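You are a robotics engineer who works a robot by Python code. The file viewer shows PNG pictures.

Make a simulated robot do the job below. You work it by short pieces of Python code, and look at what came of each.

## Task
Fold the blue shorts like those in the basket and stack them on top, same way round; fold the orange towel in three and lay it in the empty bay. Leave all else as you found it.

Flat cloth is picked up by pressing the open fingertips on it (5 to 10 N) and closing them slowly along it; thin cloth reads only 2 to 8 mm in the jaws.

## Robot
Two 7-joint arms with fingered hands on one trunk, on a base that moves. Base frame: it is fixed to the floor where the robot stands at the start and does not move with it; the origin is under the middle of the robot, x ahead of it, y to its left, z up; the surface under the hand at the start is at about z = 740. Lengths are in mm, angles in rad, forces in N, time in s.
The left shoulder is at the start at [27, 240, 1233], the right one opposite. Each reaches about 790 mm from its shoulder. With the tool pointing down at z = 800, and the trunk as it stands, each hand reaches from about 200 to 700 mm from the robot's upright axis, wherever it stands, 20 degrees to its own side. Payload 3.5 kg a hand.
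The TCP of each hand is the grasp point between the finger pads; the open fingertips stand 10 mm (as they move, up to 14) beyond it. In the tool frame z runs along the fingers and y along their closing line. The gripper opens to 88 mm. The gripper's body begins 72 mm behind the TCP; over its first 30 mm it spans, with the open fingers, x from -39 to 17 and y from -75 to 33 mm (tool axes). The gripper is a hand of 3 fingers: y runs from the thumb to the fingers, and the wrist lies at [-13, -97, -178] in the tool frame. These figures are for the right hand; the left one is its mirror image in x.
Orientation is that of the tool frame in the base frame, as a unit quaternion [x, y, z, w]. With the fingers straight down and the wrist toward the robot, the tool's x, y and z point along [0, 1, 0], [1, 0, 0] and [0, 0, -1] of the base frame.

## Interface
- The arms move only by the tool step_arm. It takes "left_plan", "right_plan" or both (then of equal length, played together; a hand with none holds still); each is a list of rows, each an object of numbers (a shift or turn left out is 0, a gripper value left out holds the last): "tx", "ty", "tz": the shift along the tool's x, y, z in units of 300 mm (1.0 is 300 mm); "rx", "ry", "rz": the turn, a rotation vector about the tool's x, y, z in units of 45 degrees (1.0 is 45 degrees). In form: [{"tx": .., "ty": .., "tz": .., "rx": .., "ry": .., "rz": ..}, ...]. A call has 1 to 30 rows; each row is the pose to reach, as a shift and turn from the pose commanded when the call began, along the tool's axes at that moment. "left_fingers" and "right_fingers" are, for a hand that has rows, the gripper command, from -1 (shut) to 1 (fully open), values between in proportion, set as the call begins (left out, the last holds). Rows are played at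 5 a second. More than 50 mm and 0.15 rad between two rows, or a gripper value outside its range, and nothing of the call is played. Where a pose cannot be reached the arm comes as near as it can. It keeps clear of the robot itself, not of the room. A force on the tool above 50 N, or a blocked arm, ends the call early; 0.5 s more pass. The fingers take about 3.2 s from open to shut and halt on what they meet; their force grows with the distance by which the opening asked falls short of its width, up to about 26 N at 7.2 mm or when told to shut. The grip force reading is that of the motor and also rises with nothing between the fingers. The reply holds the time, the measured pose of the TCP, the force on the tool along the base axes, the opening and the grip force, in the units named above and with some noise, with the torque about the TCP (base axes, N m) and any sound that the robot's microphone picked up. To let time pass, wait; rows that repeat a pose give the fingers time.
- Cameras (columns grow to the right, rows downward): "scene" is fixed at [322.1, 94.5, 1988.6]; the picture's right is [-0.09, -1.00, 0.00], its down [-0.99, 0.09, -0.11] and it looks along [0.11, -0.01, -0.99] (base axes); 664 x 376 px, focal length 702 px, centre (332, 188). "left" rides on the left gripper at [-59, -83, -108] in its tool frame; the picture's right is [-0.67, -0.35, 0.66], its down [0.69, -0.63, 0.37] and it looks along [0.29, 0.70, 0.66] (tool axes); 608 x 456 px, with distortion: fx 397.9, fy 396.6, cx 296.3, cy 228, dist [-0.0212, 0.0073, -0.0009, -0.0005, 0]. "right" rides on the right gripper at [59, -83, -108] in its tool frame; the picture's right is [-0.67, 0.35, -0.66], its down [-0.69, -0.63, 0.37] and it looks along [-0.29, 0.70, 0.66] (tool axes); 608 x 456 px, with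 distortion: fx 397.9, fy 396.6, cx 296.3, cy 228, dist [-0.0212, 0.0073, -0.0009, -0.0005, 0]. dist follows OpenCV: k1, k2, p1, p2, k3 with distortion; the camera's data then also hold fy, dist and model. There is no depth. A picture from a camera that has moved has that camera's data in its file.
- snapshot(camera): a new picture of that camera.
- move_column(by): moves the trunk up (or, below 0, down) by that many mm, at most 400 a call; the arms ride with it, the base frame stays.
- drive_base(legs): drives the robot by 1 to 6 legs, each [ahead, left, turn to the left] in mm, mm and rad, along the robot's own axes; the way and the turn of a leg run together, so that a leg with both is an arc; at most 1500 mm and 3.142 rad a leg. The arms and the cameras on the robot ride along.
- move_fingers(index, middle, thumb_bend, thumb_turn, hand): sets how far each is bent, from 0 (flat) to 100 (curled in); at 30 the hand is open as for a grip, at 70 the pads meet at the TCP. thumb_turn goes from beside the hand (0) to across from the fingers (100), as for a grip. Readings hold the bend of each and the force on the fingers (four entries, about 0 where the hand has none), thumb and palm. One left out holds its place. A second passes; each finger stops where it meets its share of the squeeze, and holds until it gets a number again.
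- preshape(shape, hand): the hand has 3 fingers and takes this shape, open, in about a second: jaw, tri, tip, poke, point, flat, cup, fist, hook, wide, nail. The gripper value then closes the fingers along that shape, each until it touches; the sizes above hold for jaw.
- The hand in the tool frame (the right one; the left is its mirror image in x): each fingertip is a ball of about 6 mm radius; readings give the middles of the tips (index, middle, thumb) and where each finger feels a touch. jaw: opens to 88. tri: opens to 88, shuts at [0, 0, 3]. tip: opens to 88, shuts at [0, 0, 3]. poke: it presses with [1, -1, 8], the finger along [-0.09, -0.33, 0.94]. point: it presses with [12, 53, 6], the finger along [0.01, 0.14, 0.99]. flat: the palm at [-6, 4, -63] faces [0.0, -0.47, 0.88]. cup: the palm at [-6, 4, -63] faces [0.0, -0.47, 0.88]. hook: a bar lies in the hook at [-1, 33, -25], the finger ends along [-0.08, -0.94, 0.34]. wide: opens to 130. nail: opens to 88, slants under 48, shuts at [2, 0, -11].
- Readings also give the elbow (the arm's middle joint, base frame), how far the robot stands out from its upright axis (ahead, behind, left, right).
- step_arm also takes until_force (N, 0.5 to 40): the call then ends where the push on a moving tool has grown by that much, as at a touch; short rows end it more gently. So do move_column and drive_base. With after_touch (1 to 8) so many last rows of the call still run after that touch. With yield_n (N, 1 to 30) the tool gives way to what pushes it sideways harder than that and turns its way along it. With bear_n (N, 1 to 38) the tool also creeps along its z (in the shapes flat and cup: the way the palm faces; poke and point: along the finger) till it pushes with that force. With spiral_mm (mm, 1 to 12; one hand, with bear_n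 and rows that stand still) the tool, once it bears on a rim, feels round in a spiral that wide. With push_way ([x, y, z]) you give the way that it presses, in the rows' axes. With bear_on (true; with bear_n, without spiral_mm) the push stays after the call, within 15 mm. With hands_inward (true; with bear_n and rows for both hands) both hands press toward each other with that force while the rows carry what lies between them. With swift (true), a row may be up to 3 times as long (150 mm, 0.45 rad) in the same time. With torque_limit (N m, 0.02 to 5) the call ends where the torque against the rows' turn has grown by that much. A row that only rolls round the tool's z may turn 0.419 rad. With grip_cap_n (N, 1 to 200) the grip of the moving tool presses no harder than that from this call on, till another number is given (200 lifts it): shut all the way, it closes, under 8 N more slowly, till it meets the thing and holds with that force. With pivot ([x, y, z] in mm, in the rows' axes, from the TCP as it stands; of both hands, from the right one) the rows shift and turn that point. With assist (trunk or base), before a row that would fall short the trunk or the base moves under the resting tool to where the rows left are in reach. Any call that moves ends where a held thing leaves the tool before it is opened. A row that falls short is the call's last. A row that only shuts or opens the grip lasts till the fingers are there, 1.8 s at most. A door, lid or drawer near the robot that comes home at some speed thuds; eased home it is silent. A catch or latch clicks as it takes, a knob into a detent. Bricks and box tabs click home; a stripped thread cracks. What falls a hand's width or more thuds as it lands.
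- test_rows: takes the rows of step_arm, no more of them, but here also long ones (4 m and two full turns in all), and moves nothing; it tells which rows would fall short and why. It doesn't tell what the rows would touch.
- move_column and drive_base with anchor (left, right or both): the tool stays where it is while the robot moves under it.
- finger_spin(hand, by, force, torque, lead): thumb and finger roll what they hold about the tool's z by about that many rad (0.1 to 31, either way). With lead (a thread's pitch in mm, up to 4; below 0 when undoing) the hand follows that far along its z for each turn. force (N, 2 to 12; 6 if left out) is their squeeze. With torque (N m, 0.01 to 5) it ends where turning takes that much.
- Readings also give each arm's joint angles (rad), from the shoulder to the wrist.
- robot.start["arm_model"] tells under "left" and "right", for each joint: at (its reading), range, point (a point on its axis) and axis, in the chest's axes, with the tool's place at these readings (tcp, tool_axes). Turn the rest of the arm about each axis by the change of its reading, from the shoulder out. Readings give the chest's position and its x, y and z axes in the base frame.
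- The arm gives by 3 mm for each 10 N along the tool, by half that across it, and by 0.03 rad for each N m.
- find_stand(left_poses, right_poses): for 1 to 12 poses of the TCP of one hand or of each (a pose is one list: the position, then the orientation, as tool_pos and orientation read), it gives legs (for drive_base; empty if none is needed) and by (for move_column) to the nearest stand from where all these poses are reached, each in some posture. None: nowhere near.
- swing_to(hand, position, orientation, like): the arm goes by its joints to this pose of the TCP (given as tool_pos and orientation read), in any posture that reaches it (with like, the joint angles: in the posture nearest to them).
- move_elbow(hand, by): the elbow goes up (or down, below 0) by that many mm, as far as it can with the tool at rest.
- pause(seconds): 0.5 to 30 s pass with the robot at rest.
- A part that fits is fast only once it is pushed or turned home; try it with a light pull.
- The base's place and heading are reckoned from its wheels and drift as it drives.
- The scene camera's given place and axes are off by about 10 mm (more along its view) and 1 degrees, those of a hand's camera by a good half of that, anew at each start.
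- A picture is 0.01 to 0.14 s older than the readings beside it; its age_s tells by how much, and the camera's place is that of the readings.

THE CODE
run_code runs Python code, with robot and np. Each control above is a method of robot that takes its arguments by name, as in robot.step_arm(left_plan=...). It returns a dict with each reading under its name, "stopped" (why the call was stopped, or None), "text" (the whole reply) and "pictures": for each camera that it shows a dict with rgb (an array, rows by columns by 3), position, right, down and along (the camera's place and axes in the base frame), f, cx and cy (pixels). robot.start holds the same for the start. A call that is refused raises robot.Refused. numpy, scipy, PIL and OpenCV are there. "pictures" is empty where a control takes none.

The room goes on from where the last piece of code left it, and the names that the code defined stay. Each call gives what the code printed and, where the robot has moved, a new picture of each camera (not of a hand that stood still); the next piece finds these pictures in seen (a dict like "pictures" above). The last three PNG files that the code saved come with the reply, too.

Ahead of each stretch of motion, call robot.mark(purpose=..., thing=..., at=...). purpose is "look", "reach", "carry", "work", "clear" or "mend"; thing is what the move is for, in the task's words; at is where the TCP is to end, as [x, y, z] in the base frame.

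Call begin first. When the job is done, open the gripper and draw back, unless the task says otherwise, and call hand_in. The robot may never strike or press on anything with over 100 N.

Request:
begin()

```text
The code runs in /workdir/runs/start0.
time: 0.0
left_tool_pos: [368.1, 168.6, 912.8]
left_orientation: [0.707, 0.707, -0.001, -0.001]
left_force: [0.0, 0.0, 0.0]
left_moment: [0.0, 0.0, 0.0]
left_gripper_width: 87.6
left_gripper_force: 0.2
left_shape: jaw
left_bend: [30.0, 30.0, 30.0, 97.0]
left_finger forces: [0.1, 0.0, 0.1, 0.0, 0.0, 0.0]
left_fingertips: [[-4.5, 48.7, 2.0], [7.7, 49.8, 3.3], [-0.3, -49.5, 1.4]]
left_joint angles: [-0.023, -0.105, -0.187, 2.323, 0.45, -1.972, 0.705]
left_elbow: [32.0, 204.0, 933.0]
right_tool_pos: [444.9, -182.1, 971.5]
right_orientation: [0.707, 0.707, -0.001, -0.001]
right_force: [0.0, 0.0, 0.0]
right_moment: [0.0, 0.0, 0.0]
right_gripper_width: 87.6
right_gripper_force: 0.1
right_shape: jaw
right_bend: [30.0, 30.0, 30.0, 97.0]
right_finger forces: [0.0, 0.1, 0.1, 0.0, 0.0, 0.0]
right_fingertips: [[5.0, 48.2, 1.9], [-9.1, 50.1, 3.0], [0.3, -50.0, 2.0]]
right_joint angles: [0.346, -0.133, 0.026, 2.166, 0.627, -2.231, 0.773]
right_elbow: [138.0, -193.0, 954.0]
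trunk travel left (down, up): [-310.0, 145.0]
robot x, y, heading: [-2.5, 4.0, 0.005]
stands out: [510.0, 230.0, 300.0, 300.0]
chest position: [-11.0, 0.0, 1234.2]
chest axes: [[0.9983, 0.0, -0.0586], [0.0, 1.0, 0.0], [0.0586, 0.0, 0.9983]]
at 0 s; pictures: scene, right, left
```

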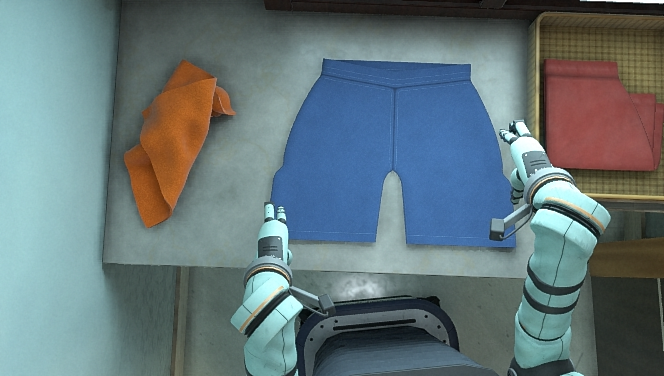

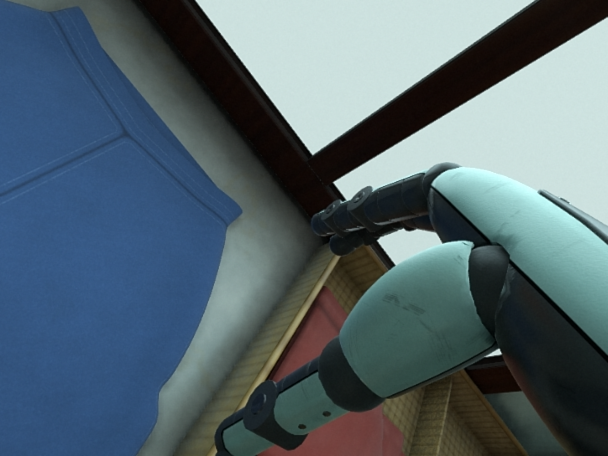

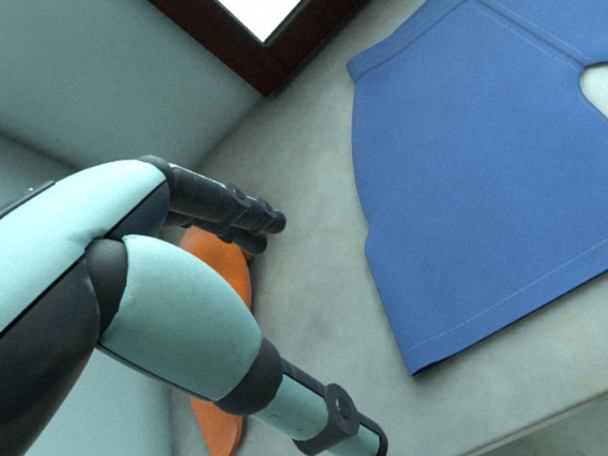

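```python
from PIL import Image
import cv2
st=robot.start
print(st.keys())
for k,v in st['pictures'].items():
    print(k,{a:b for a,b in v.items() if a!='rgb'})
print(st['arm_model'])
s=robot.snapshot(camera='scene')
print(s.keys())
im=s['pictures']['scene']['rgb']
Image.fromarray(im).resize((664*2,376*2),Image.LANCZOS).save('scene2.png')
Image.fromarray(im[0:260,490:664]).resize((174*5,260*5),Image.LANCZOS).save('basket.png')
Image.fromarray(im[40:250,100:260]).resize((160*5,210*5),Image.LANCZOS).save('towel.png')
```

```text
dict_keys(['stopped', 'text', 'time', 'left_tool_pos', 'left_orientation', 'left_force', 'left_moment', 'left_gripper_width', 'left_gripper_force', 'left_shape', 'left_bend', 'left_finger forces', 'left_fingertips', 'left_joint angles', 'left_elbow', 'right_tool_pos', 'right_orientation', 'right_force', 'right_moment', 'right_gripper_width', 'right_gripper_force', 'right_shape', 'right_bend', 'right_finger forces', 'right_fingertips', 'right_joint angles', 'right_elbow', 'trunk travel left (down, up)', 'robot x, y, heading', 'stands out', 'chest position', 'chest axes', 'pictures', 'arm_model'])
scene {'position': array([ 322.1,   94.5, 1988.6]), 'right': array([-0.0914, -0.9958,  0.    ]), 'down': array([-0.9896,  0.0909, -0.1111]), 'along': array([ 0.1107, -0.0102, -0.9938]), 'f': 701.6, 'cx': 332.0, 'cy': 188.0, 'age_s': 0.134}
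right {'position': array([ 362.4, -123.2, 1079.3]), 'right': array([ 0.3487, -0.6693,  0.6561]), 'down': array([-0.6289, -0.6861, -0.3656]), 'along': array([ 0.6949, -0.2851, -0.6603]), 'f': 397.9, 'cx': 296.3, 'cy': 228.0, 'fy': 396.6, 'dist': array([-0.0212,  0.0073, -0.0009, -0.0005,  0.    ]), 'model': 'radial', 'age_s': 0.114}
left {'position': array([ 285.1,  110. , 1021.3]), 'right': array([-0.3485, -0.6695, -0.656 ]), 'down': array([-0.6293,  0.6858, -0.3656]), 'along': array([ 0.6947,  0.2855, -0.6604]), 'f': 397.9, 'cx': 296.3, 'cy': 228.0, 'fy': 396.6, 'dist': array([-0.0212,  0.0073, -0.0009, -0.0005,  0.    ]), 'model': 'radial', 'age_s': 0.115}
{'left': {'at': [-0.02199, -0.10437, -0.1871, 2.32216, 0.4496, -1.97257, 0.70581], 'range': [[-1.15192, 2.96706], [-0.40143, 2.56563], [-2.56563, 2.56563], [0.03491, 2.51327], [-2.86234, 2.86234], [-2.86234, 2.86234], [-3.00197, 3.00197]], 'point': [[38.3, 173.0, 1.1], [37.8, 240.4, 1.1], [36.1, 231.0, -88.7], [60.6, 203.8, -298.3], [146.5, 192.7, -257.2], [288.8, 181.1, -125.2], [324.4, 181.1, -167.1]], 'axis': [[0.0004, -0.9553, -0.2955], [0.9998, 0.0065, -0.0197], [0.0189, 0.1043, 0.9944], [-0.1777, -0.9784, 0.106], [-0.7319, 0.0593, -0.6789], [-0.7522, -0.6587, 0.0166], [-0.6478, -0.0004, 0.7618]], 'slides': [False, False, False, False, False, False, False], 'tcp': [396.0, 168.5, -297.1], 'tool_axes': [[0.0005, 1.0, 0.0009], [0.9983, -0.0005, 0.0588], [0.0588, 0.0009, -0.9983]]}, 'right': {'at': [0.34505, -0.13265, 0.02601, 2.1656, 0.62588, -2.23018, 0.77336], 'range': [[-1.15192, 2.96706], [-0.40143, 2.56563], [-2.56563, 2.56563], [0.03491, 2.51327], [-2.86234, 2.86234], [-2.86234, 2.86234], [-3.00197, 3.00197]], 'point': [[38.3, -173.0, 1.1], [45.0, -240.1, 2.2], [72.9, -226.7, -82.6], [165.1, -193.4, -271.4],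 [243.5, -190.6, -216.2], [361.9, -194.7, -62.1], [397.6, -194.7, -104.0]], 'axis': [[-0.0004, -0.9553, 0.2955], [-0.9406, -0.1, -0.3244], [0.3084, 0.148, -0.9397], [0.1174, -0.9862, -0.1168], [0.6091, -0.0214, 0.7928], [0.7849, -0.6195, 0.0112], [0.6479, -0.0002, -0.7617]], 'slides': [False, False, False, False, False, False, False], 'tcp': [469.1, -182.1, -233.9], 'tool_axes': [[-0.0001, 1.0, -0.0003], [0.9983, 0.0001, 0.0591], [0.0591, -0.0003, -0.9983]]}}
dict_keys(['stopped', 'text', 'taken', 'pictures'])
at 0 s; pictures: scene2.png, basket.png, towel.png
```

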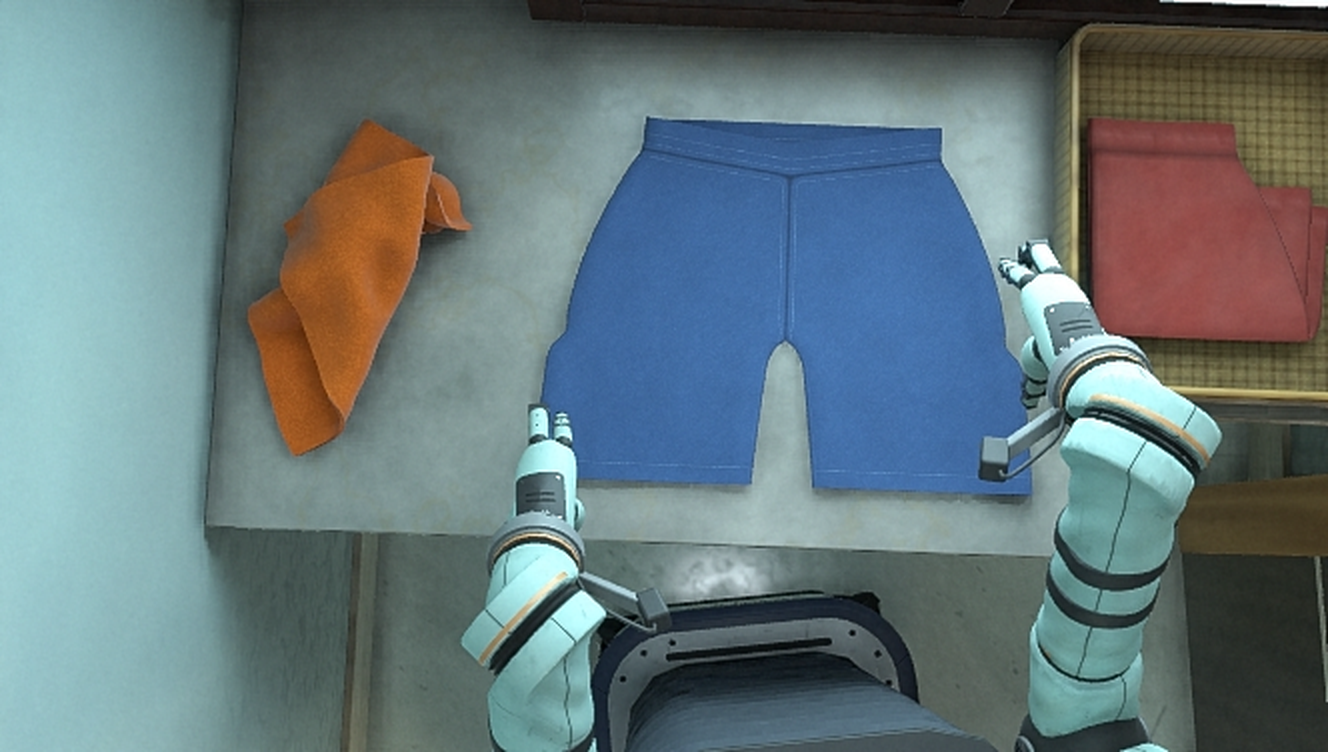

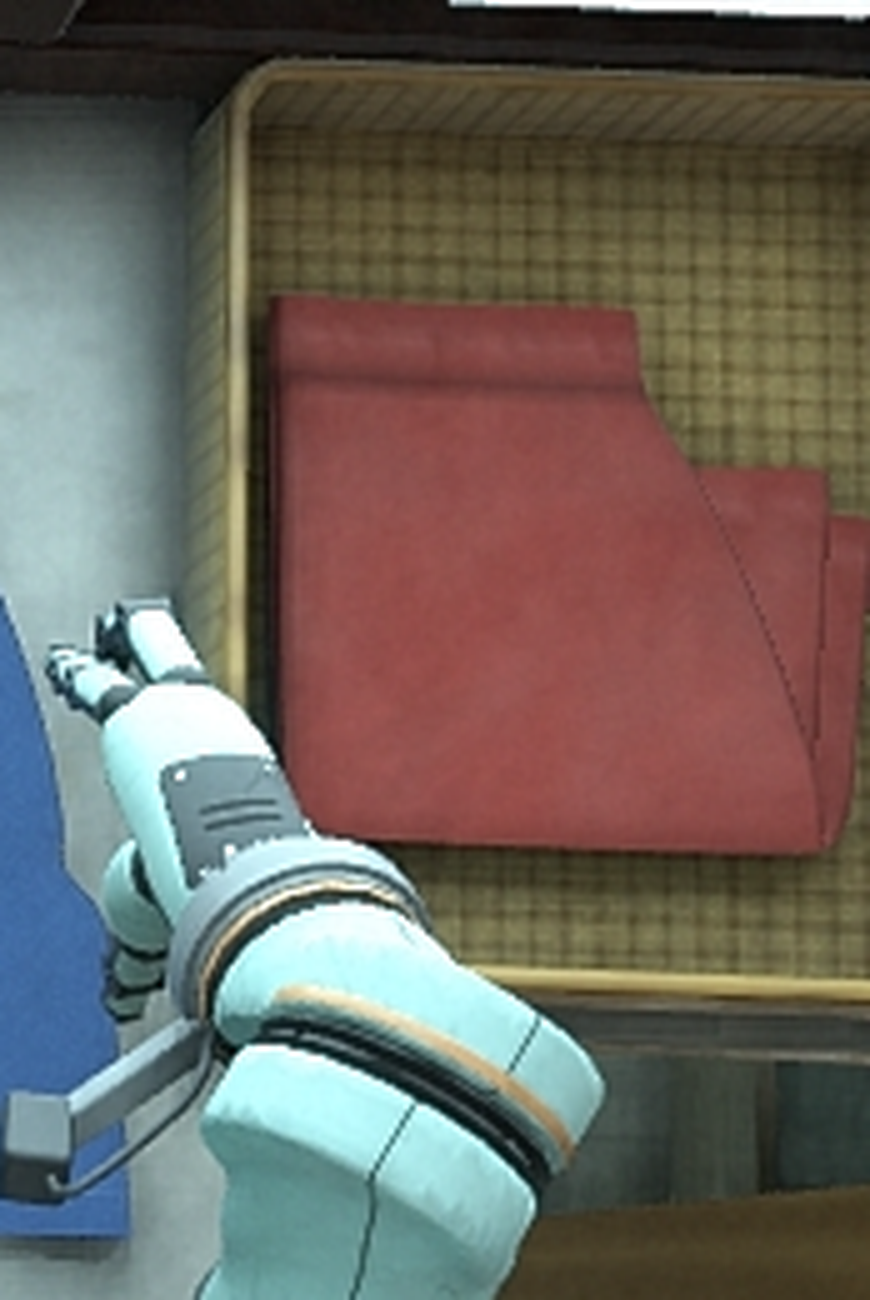

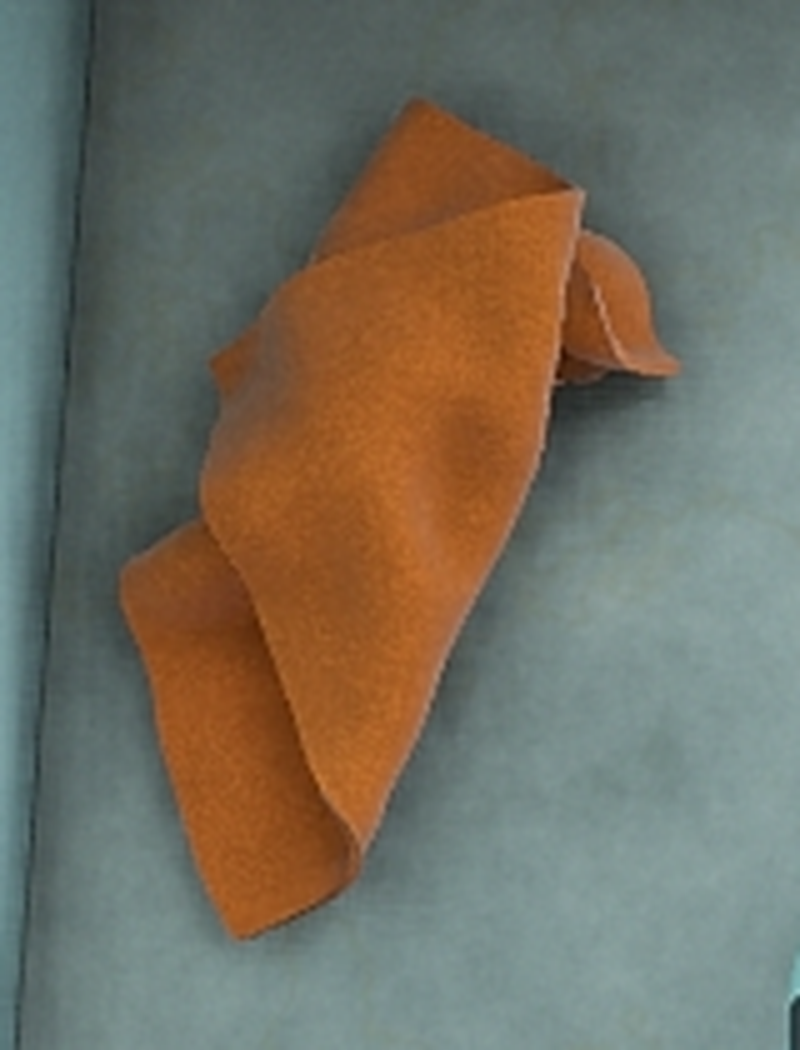

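```python
from scipy.spatial.transform import Rotation as R, Slerp
from PIL import ImageDraw
def proj(c,P):
    P=np.asarray(P,float); d=P-c['position']
    x=d@c['right']; y=d@c['down']; z=d@c['along']
    z=np.where(z>1,z,np.nan)
    x=x/z;y=y/z
    if 'dist' in c:
        k1,k2,p1,p2,k3=c['dist']; r2=x*x+y*y
        f=1+k1*r2+k2*r2*r2+k3*r2**3
        x,y=x*f+2*p1*x*y+p2*(r2+2*x*x), y*f+p1*(r2+2*y*y)+2*p2*x*y
    return np.stack([c['cx']+c['f']*x,c['cy']+c.get('fy',c['f'])*y],-1)
def ray(c,u,v):
    x=(u-c['cx'])/c['f']; y=(v-c['cy'])/c.get('fy',c['f'])
    if 'dist' in c:
        p=cv2.undistortPoints(np.array([[[x,y]]],float),np.eye(3),np.array(c['dist']))[0,0]; x,y=p
    d=c['along']+x*c['right']+y*c['down']; return d/np.linalg.norm(d)
def back(c,u,v,z=740):
    d=ray(c,u,v); return c['position']+d*(z-c['position'][2])/d[2]
def ortho(c,xr,yr,z=740,s=1.0,grid=50,name=None):
    xs=np.arange(xr[1],xr[0],-1/s); ys=np.arange(yr[1],yr[0],-1/s)
    X,Y=np.meshgrid(xs,ys,indexing='ij')
    uv=np.nan_to_num(proj(c,np.stack([X,Y,np.full_like(X,z)],-1)),nan=-10).astype(np.float32)
    o=cv2.remap(c['rgb'],uv[...,0],uv[...,1],cv2.INTER_CUBIC)
    I=Image.fromarray(o)
    if grid:
        D=ImageDraw.Draw(I,'RGBA')
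        for x in range(int(np.ceil(xr[0]/grid))*grid,int(xr[1])+1,grid):
            r=(xr[1]-x)*s; D.line([(0,r),(I.width,r)],fill=(255,255,255,70)); D.text((2,r),str(x),fill=(255,255,0,255))
        for y in range(int(np.ceil(yr[0]/grid))*grid,int(yr[1])+1,grid):
            q=(yr[1]-y)*s; D.line([(q,0),(q,I.height)],fill=(255,255,255,70)); D.text((q+2,2),str(y),fill=(255,255,0,255))
    if name: I.save(name)
    return I
P0=st['pictures']
ortho(P0['scene'],(200,850),(-600,550),s=1.2,name='o_scene.png')
ortho(P0['right'],(200,850),(-900,250),s=1.2,name='o_right.png')
ortho(P0['left'],(200,850),(-600,550),s=1.2,name='o_left.png')
```

```text
at 0 s; pictures: o_scene.png, o_right.png, o_left.png
```

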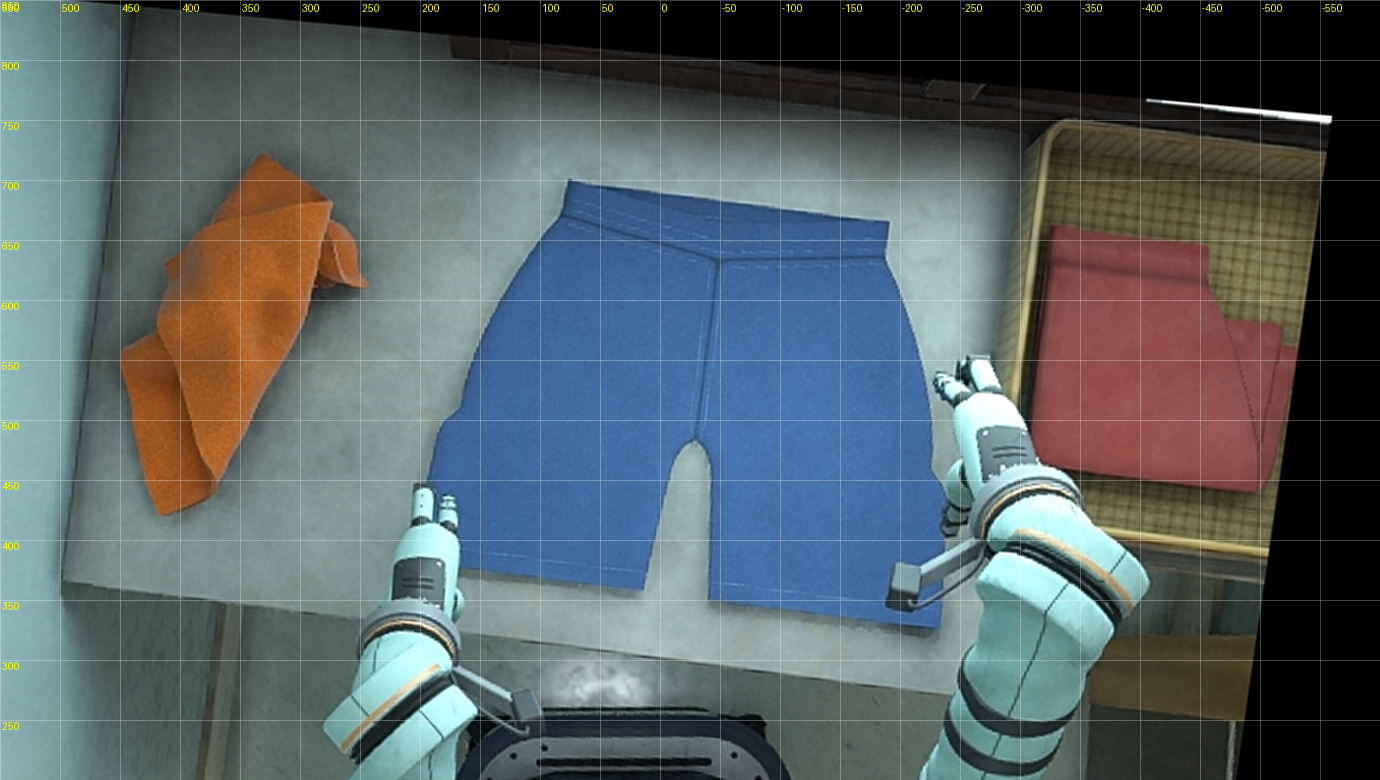

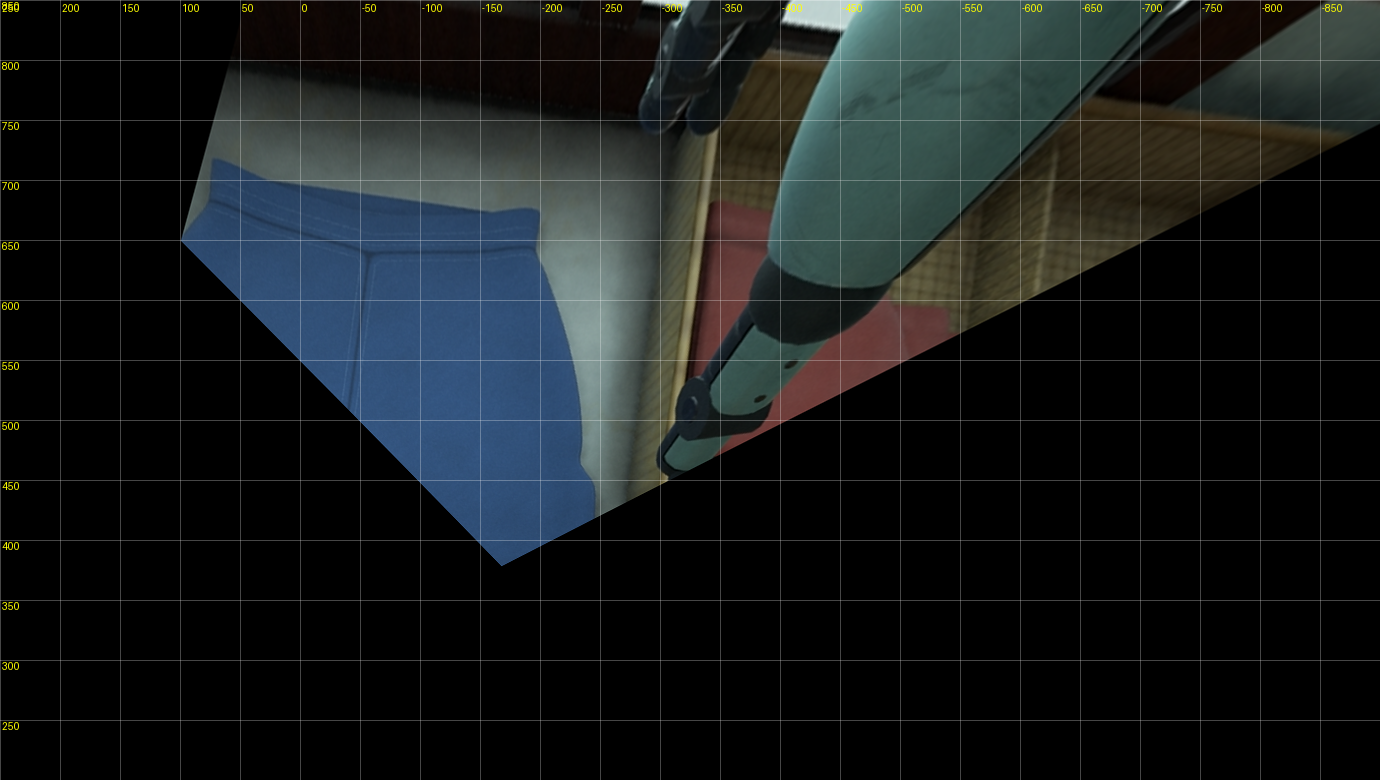

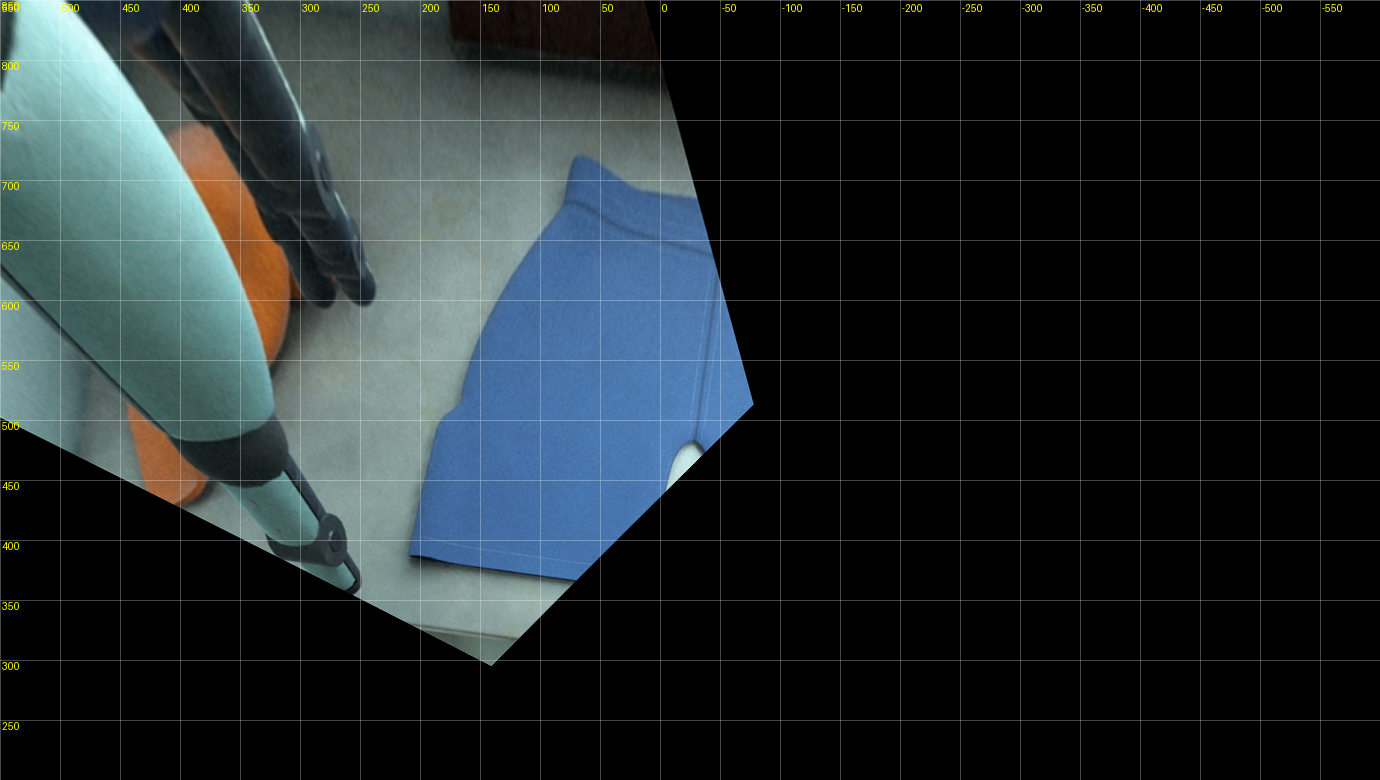

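```python
def crop(c,box,k,name,gain=1.0):
    im=c['rgb'][box[1]:box[3],box[0]:box[2]].astype(float)*gain
    I=Image.fromarray(np.clip(im,0,255).astype(np.uint8)).resize(((box[2]-box[0])*k,(box[3]-box[1])*k),Image.BICUBIC); I.save(name); return I
def avg(cam,n=6):
    cs=[robot.snapshot(camera=cam)['pictures'][cam] for _ in range(n)]
    c=dict(cs[-1]); c['rgb']=np.mean([k['rgb'].astype(float) for k in cs],0).round().astype(np.uint8); return c
L0=avg('left');R0=avg('right');S0=avg('scene')
crop(L0,(320,0,608,400),3,'a.png',1.1)
crop(R0,(0,0,300,456),3,'b.png',1.5)
crop(S0,(530,40,664,190),8,'c.png',1.4)
print(robot.snapshot(camera='scene')['text'])
```

```text
taken
at 0 s; pictures: a.png, b.png, c.png
```

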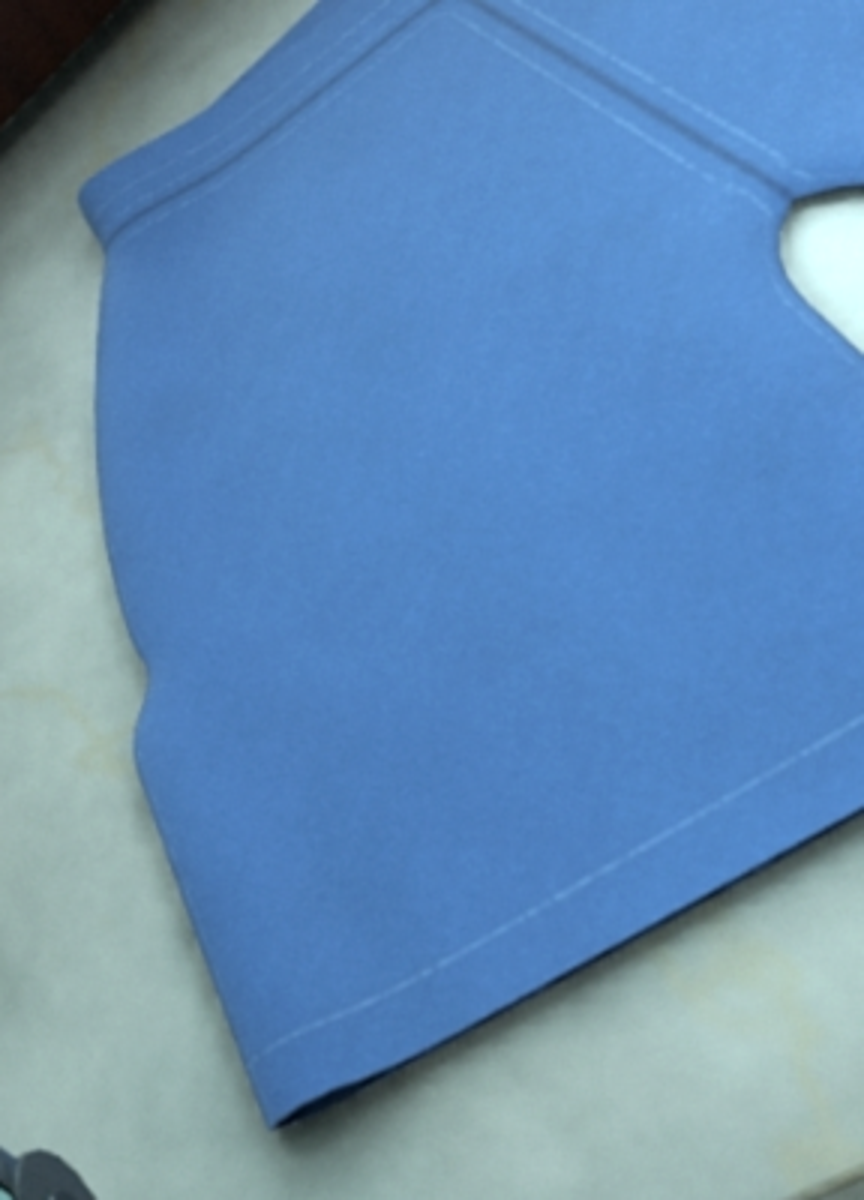

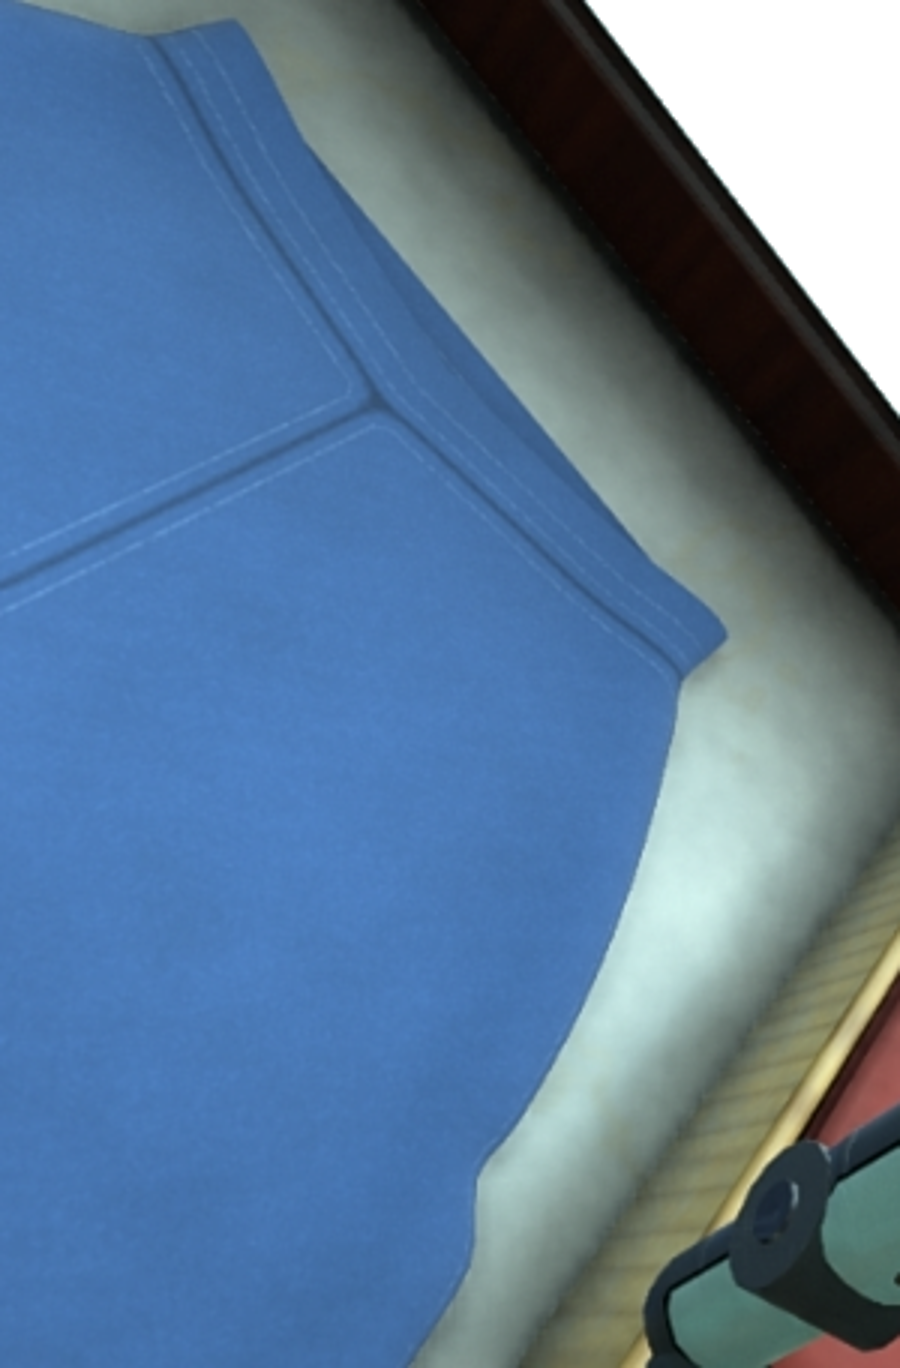

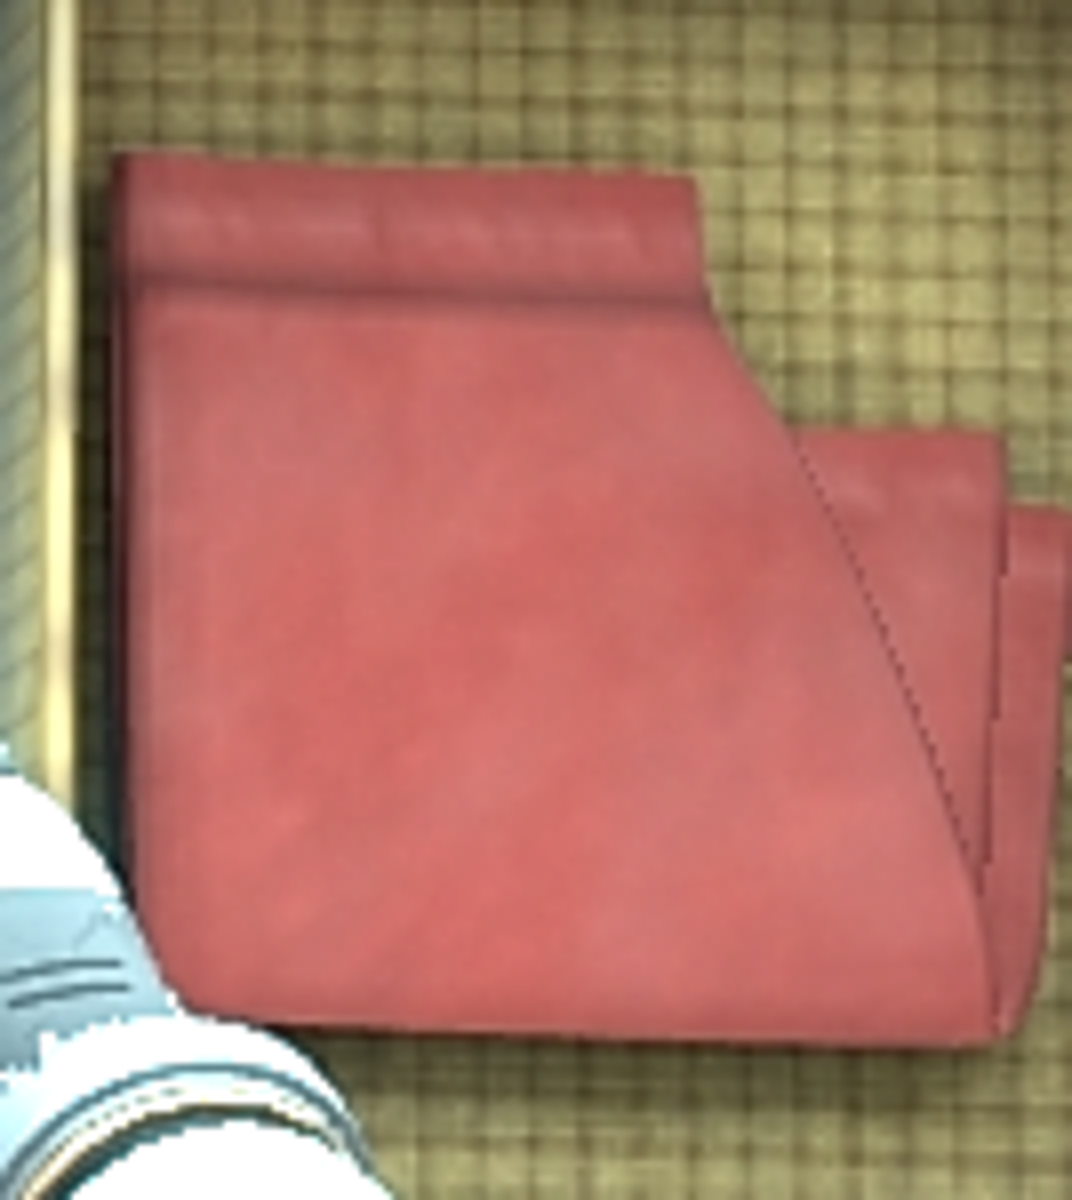

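```python
from scipy.optimize import least_squares
AM=st['arm_model']
def fk(h,q,chest=None,full=False):
    m=AM[h]; Rm=np.eye(3); t=np.zeros(3); pts=[]
    for i in range(7):
        p=np.array(m['point'][i]); a=np.array(m['axis'][i]); a=a/np.linalg.norm(a)
        pts.append(Rm@p+t)
        Ri=R.from_rotvec(a*(q[i]-m['at'][i])).as_matrix()
        t=Rm@(p-Ri@p)+t; Rm=Rm@Ri
    P=Rm@np.array(m['tcp'])+t; A=Rm@np.array(m['tool_axes']).T
    cp,ca=chest if chest is not None else CH
    P=cp+ca@P; A=ca@A; pts=[cp+ca@p for p in pts]
    return (P,A,np.array(pts)) if full else (P,A)
CH=(np.array(st['chest position']),np.array(st['chest axes']).T)
for h in ('left','right'):
    print(fk(h,st[h+'_joint angles'],full=True))
R_DOWN=np.array([[0,1,0],[1,0,0],[0,0,-1.]]).T
def ori(yaw=0,pitch=0,roll=0):
    # yaw about base z (deg); pitch>0 swings the fingers toward tool +y (away from wrist); roll about tool y
    return R.from_euler('z',yaw,degrees=True).as_matrix()@R_DOWN@R.from_euler('x',-pitch,degrees=True).as_matrix()@R.from_euler('y',roll,degrees=True).as_matrix()
def quat(A): return R.from_matrix(A).as_quat().tolist()
def ik(h,P,A,q0,chest=None,w=0.5):
    rg=np.array(AM[h]['range']); q0=np.clip(q0,rg[:,0]+.04,rg[:,1]-.04)
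    def f(q):
        p,a=fk(h,q,chest); return np.r_[p-P,300*R.from_matrix(a@A.T).as_rotvec(),w*(q-q0)]
    r=least_squares(f,q0,bounds=(rg[:,0]+.03,rg[:,1]-.03),max_nfev=60)
    return r.x,np.linalg.norm(r.fun[:6])
# table frame from the table's front edge
S=P0['scene']
e=[back(S,u,v) for u,v in [(104,263),(260,270),(525,277.5)]]
print(np.round(e)); d=e[0]-e[2]; print('edge angle',np.degrees(np.arctan2(-d[0],d[1])))
for n,(u,v) in dict(wl=(323.5,58.5),wr=(471,64),wc=(395.5,88),cr=(393.5,170),hli=(375.5,242),hri=(406.5,244),hr=(515.5,247),nl=(274,174),nr=(509,183)).items():
    print(n,np.round(back(S,u,v,745),1))
print('left cam',[np.round(back(L0,u,v,z),1) for u,v,z in [(412,376,742),(583.5,65,743),(467,0,744),(347,66,755)]])
print('right cam',[np.round(back(R0,u,v,z),1) for u,v,z in [(125,135,744),(242,211,752),(79,7,755)]])
```

```text
(array([366.68959333, 168.36162986, 914.4319539 ]), array([[ 8.72951689e-04,  1.00004830e+00,  4.02505484e-04],
       [ 1.00000014e+00, -8.20841063e-04, -9.47342127e-05],
       [-1.25311360e-04,  4.03032993e-04, -1.00004891e+00]]), array([[  27.29935   ,  173.        , 1233.05375   ],
       [  26.780145  ,  240.39984776, 1233.08469295],
       [  19.73800943,  230.94271067, 1143.54945904],
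       [  31.72137574,  203.62103208,  932.8747914 ],
       [ 119.89520664,  192.5959319 ,  968.8662755 ],
       [ 269.71318274,  181.16969578, 1092.28934292],
       [ 302.8062294 ,  181.11537783, 1048.38115794]]))
(array([ 443.7113555 , -181.77593534,  973.66428274]), array([[-1.61455806e-03,  1.00006418e+00,  1.28445796e-03],
       [ 9.99998746e-01,  1.59708145e-03, -3.33650116e-05],
       [-2.90178942e-05,  1.28443299e-03, -1.00006549e+00]]), array([[  27.29935   , -173.        , 1233.05375   ],
       [  34.07058403, -240.09811614, 1233.76431874],
       [  57.02412866, -226.65922229, 1147.49825034],
       [ 138.16031901, -193.2604835 ,  953.69876786],
       [ 219.59668191, -190.45309731, 1004.31513046],
       [ 346.64054701, -194.56831902, 1151.37461822],
       [ 379.85894214, -194.50697802, 1107.47990189]]))
[[ 365.  496.  740.]
 [ 328.  222.  740.]
 [ 272. -243.  740.]]
edge angle -7.203218117477907
wl [698.3  75.4 745. ]
wr [ 663.6 -190.9  745. ]
wc [631.7 -49.6 745. ]
cr [482.8 -30.8 745. ]
hli [357.9  13.9 745. ]
hri [349.4 -40.3 745. ]
hr [ 326.5 -231.5  745. ]
nl [495.2 182.7 745. ]
nr [ 440.7 -233.7  745. ]
left cam [array([385.7, 208. , 742. ]), array([482.7, -27.5, 743. ]), array([628.9, -42. , 744. ]), array([691.7,  73.7, 755. ])]
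right cam [array([633. , -58.5, 744. ]), array([ 663. , -196.5,  752. ]), array([702.5,  63. , 755. ])]
at 0 s; pictures: none, as the robot has not moved
```

```python
TA=-7.3
U=np.array([np.cos(np.radians(TA)),np.sin(np.radians(TA)),0]); V=np.array([-U[1],U[0],0]); Z=np.array([0,0,1.])
O=np.array([482.8,-30.5,0])
def T(u,v,z): return O+u*U+v*V+z*Z
def toT(P): d=np.asarray(P)-O; return np.array([d@U,d@V,P[2]])
def pose(P,A): return list(map(float,P))+quat(A)
def arcposes(u,r,yaw,tilt=0):
    out=[]
    for a in (0,60,120,180):
        out.append(pose(T(u,r*np.cos(np.radians(a)),750+0.8*r*np.sin(np.radians(a))),ori(TA+yaw)))
    return out
for nm,l,r in [('L near/R far 90',arcposes(-100,215,-90),arcposes(175,130,90)),
               ('L far/R near 90',arcposes(175,130,-90),arcposes(-100,215,90)),
               ('L near/R far 60',arcposes(-100,215,-60),arcposes(175,130,60)),
               ('L far/R near 60',arcposes(175,130,-60),arcposes(-100,215,60))]:
    x=robot.find_stand(left_poses=l,right_poses=r); print(nm,x['text'])
```

```text
L near/R far 90 legs: [[75.0, 75.0, 0.0]]
by: -200.0
L far/R near 90 legs: [[75.0, 75.0, 0.0], [0.0, 0.0, -0.524]]
by: -200.0
L near/R far 60 legs: [[0.0, 75.0, 0.0]]
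by: -200.0
L far/R near 60 legs: [[0.0, 75.0, 0.0], [0.0, 0.0, -0.524]]
by: -200.0
at 0 s; pictures: scene
```

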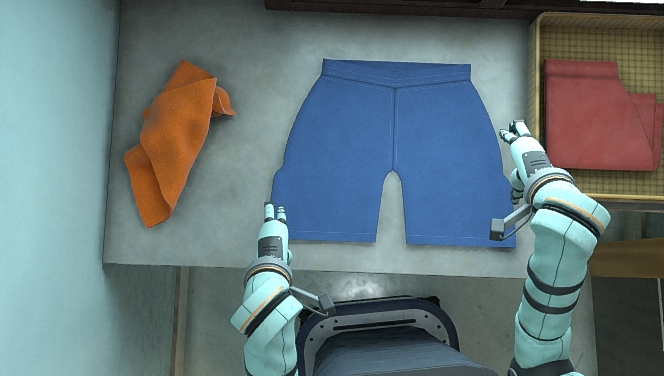

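```python
def gam(c,box,k,name,g=0.6):
    im=(c['rgb'][box[1]:box[3],box[0]:box[2]]/255.)**g*255
    I=Image.fromarray(im.astype(np.uint8)).resize(((box[2]-box[0])*k,(box[3]-box[1])*k),Image.BICUBIC); I.save(name)
gam(S0,(480,170,664,376),5,'a.png')
gam(S0,(90,240,520,376),3,'b.png')
gam(R0,(280,200,608,456),4,'c.png')
```

```text
at 0 s; pictures: a.png, b.png, c.png
```

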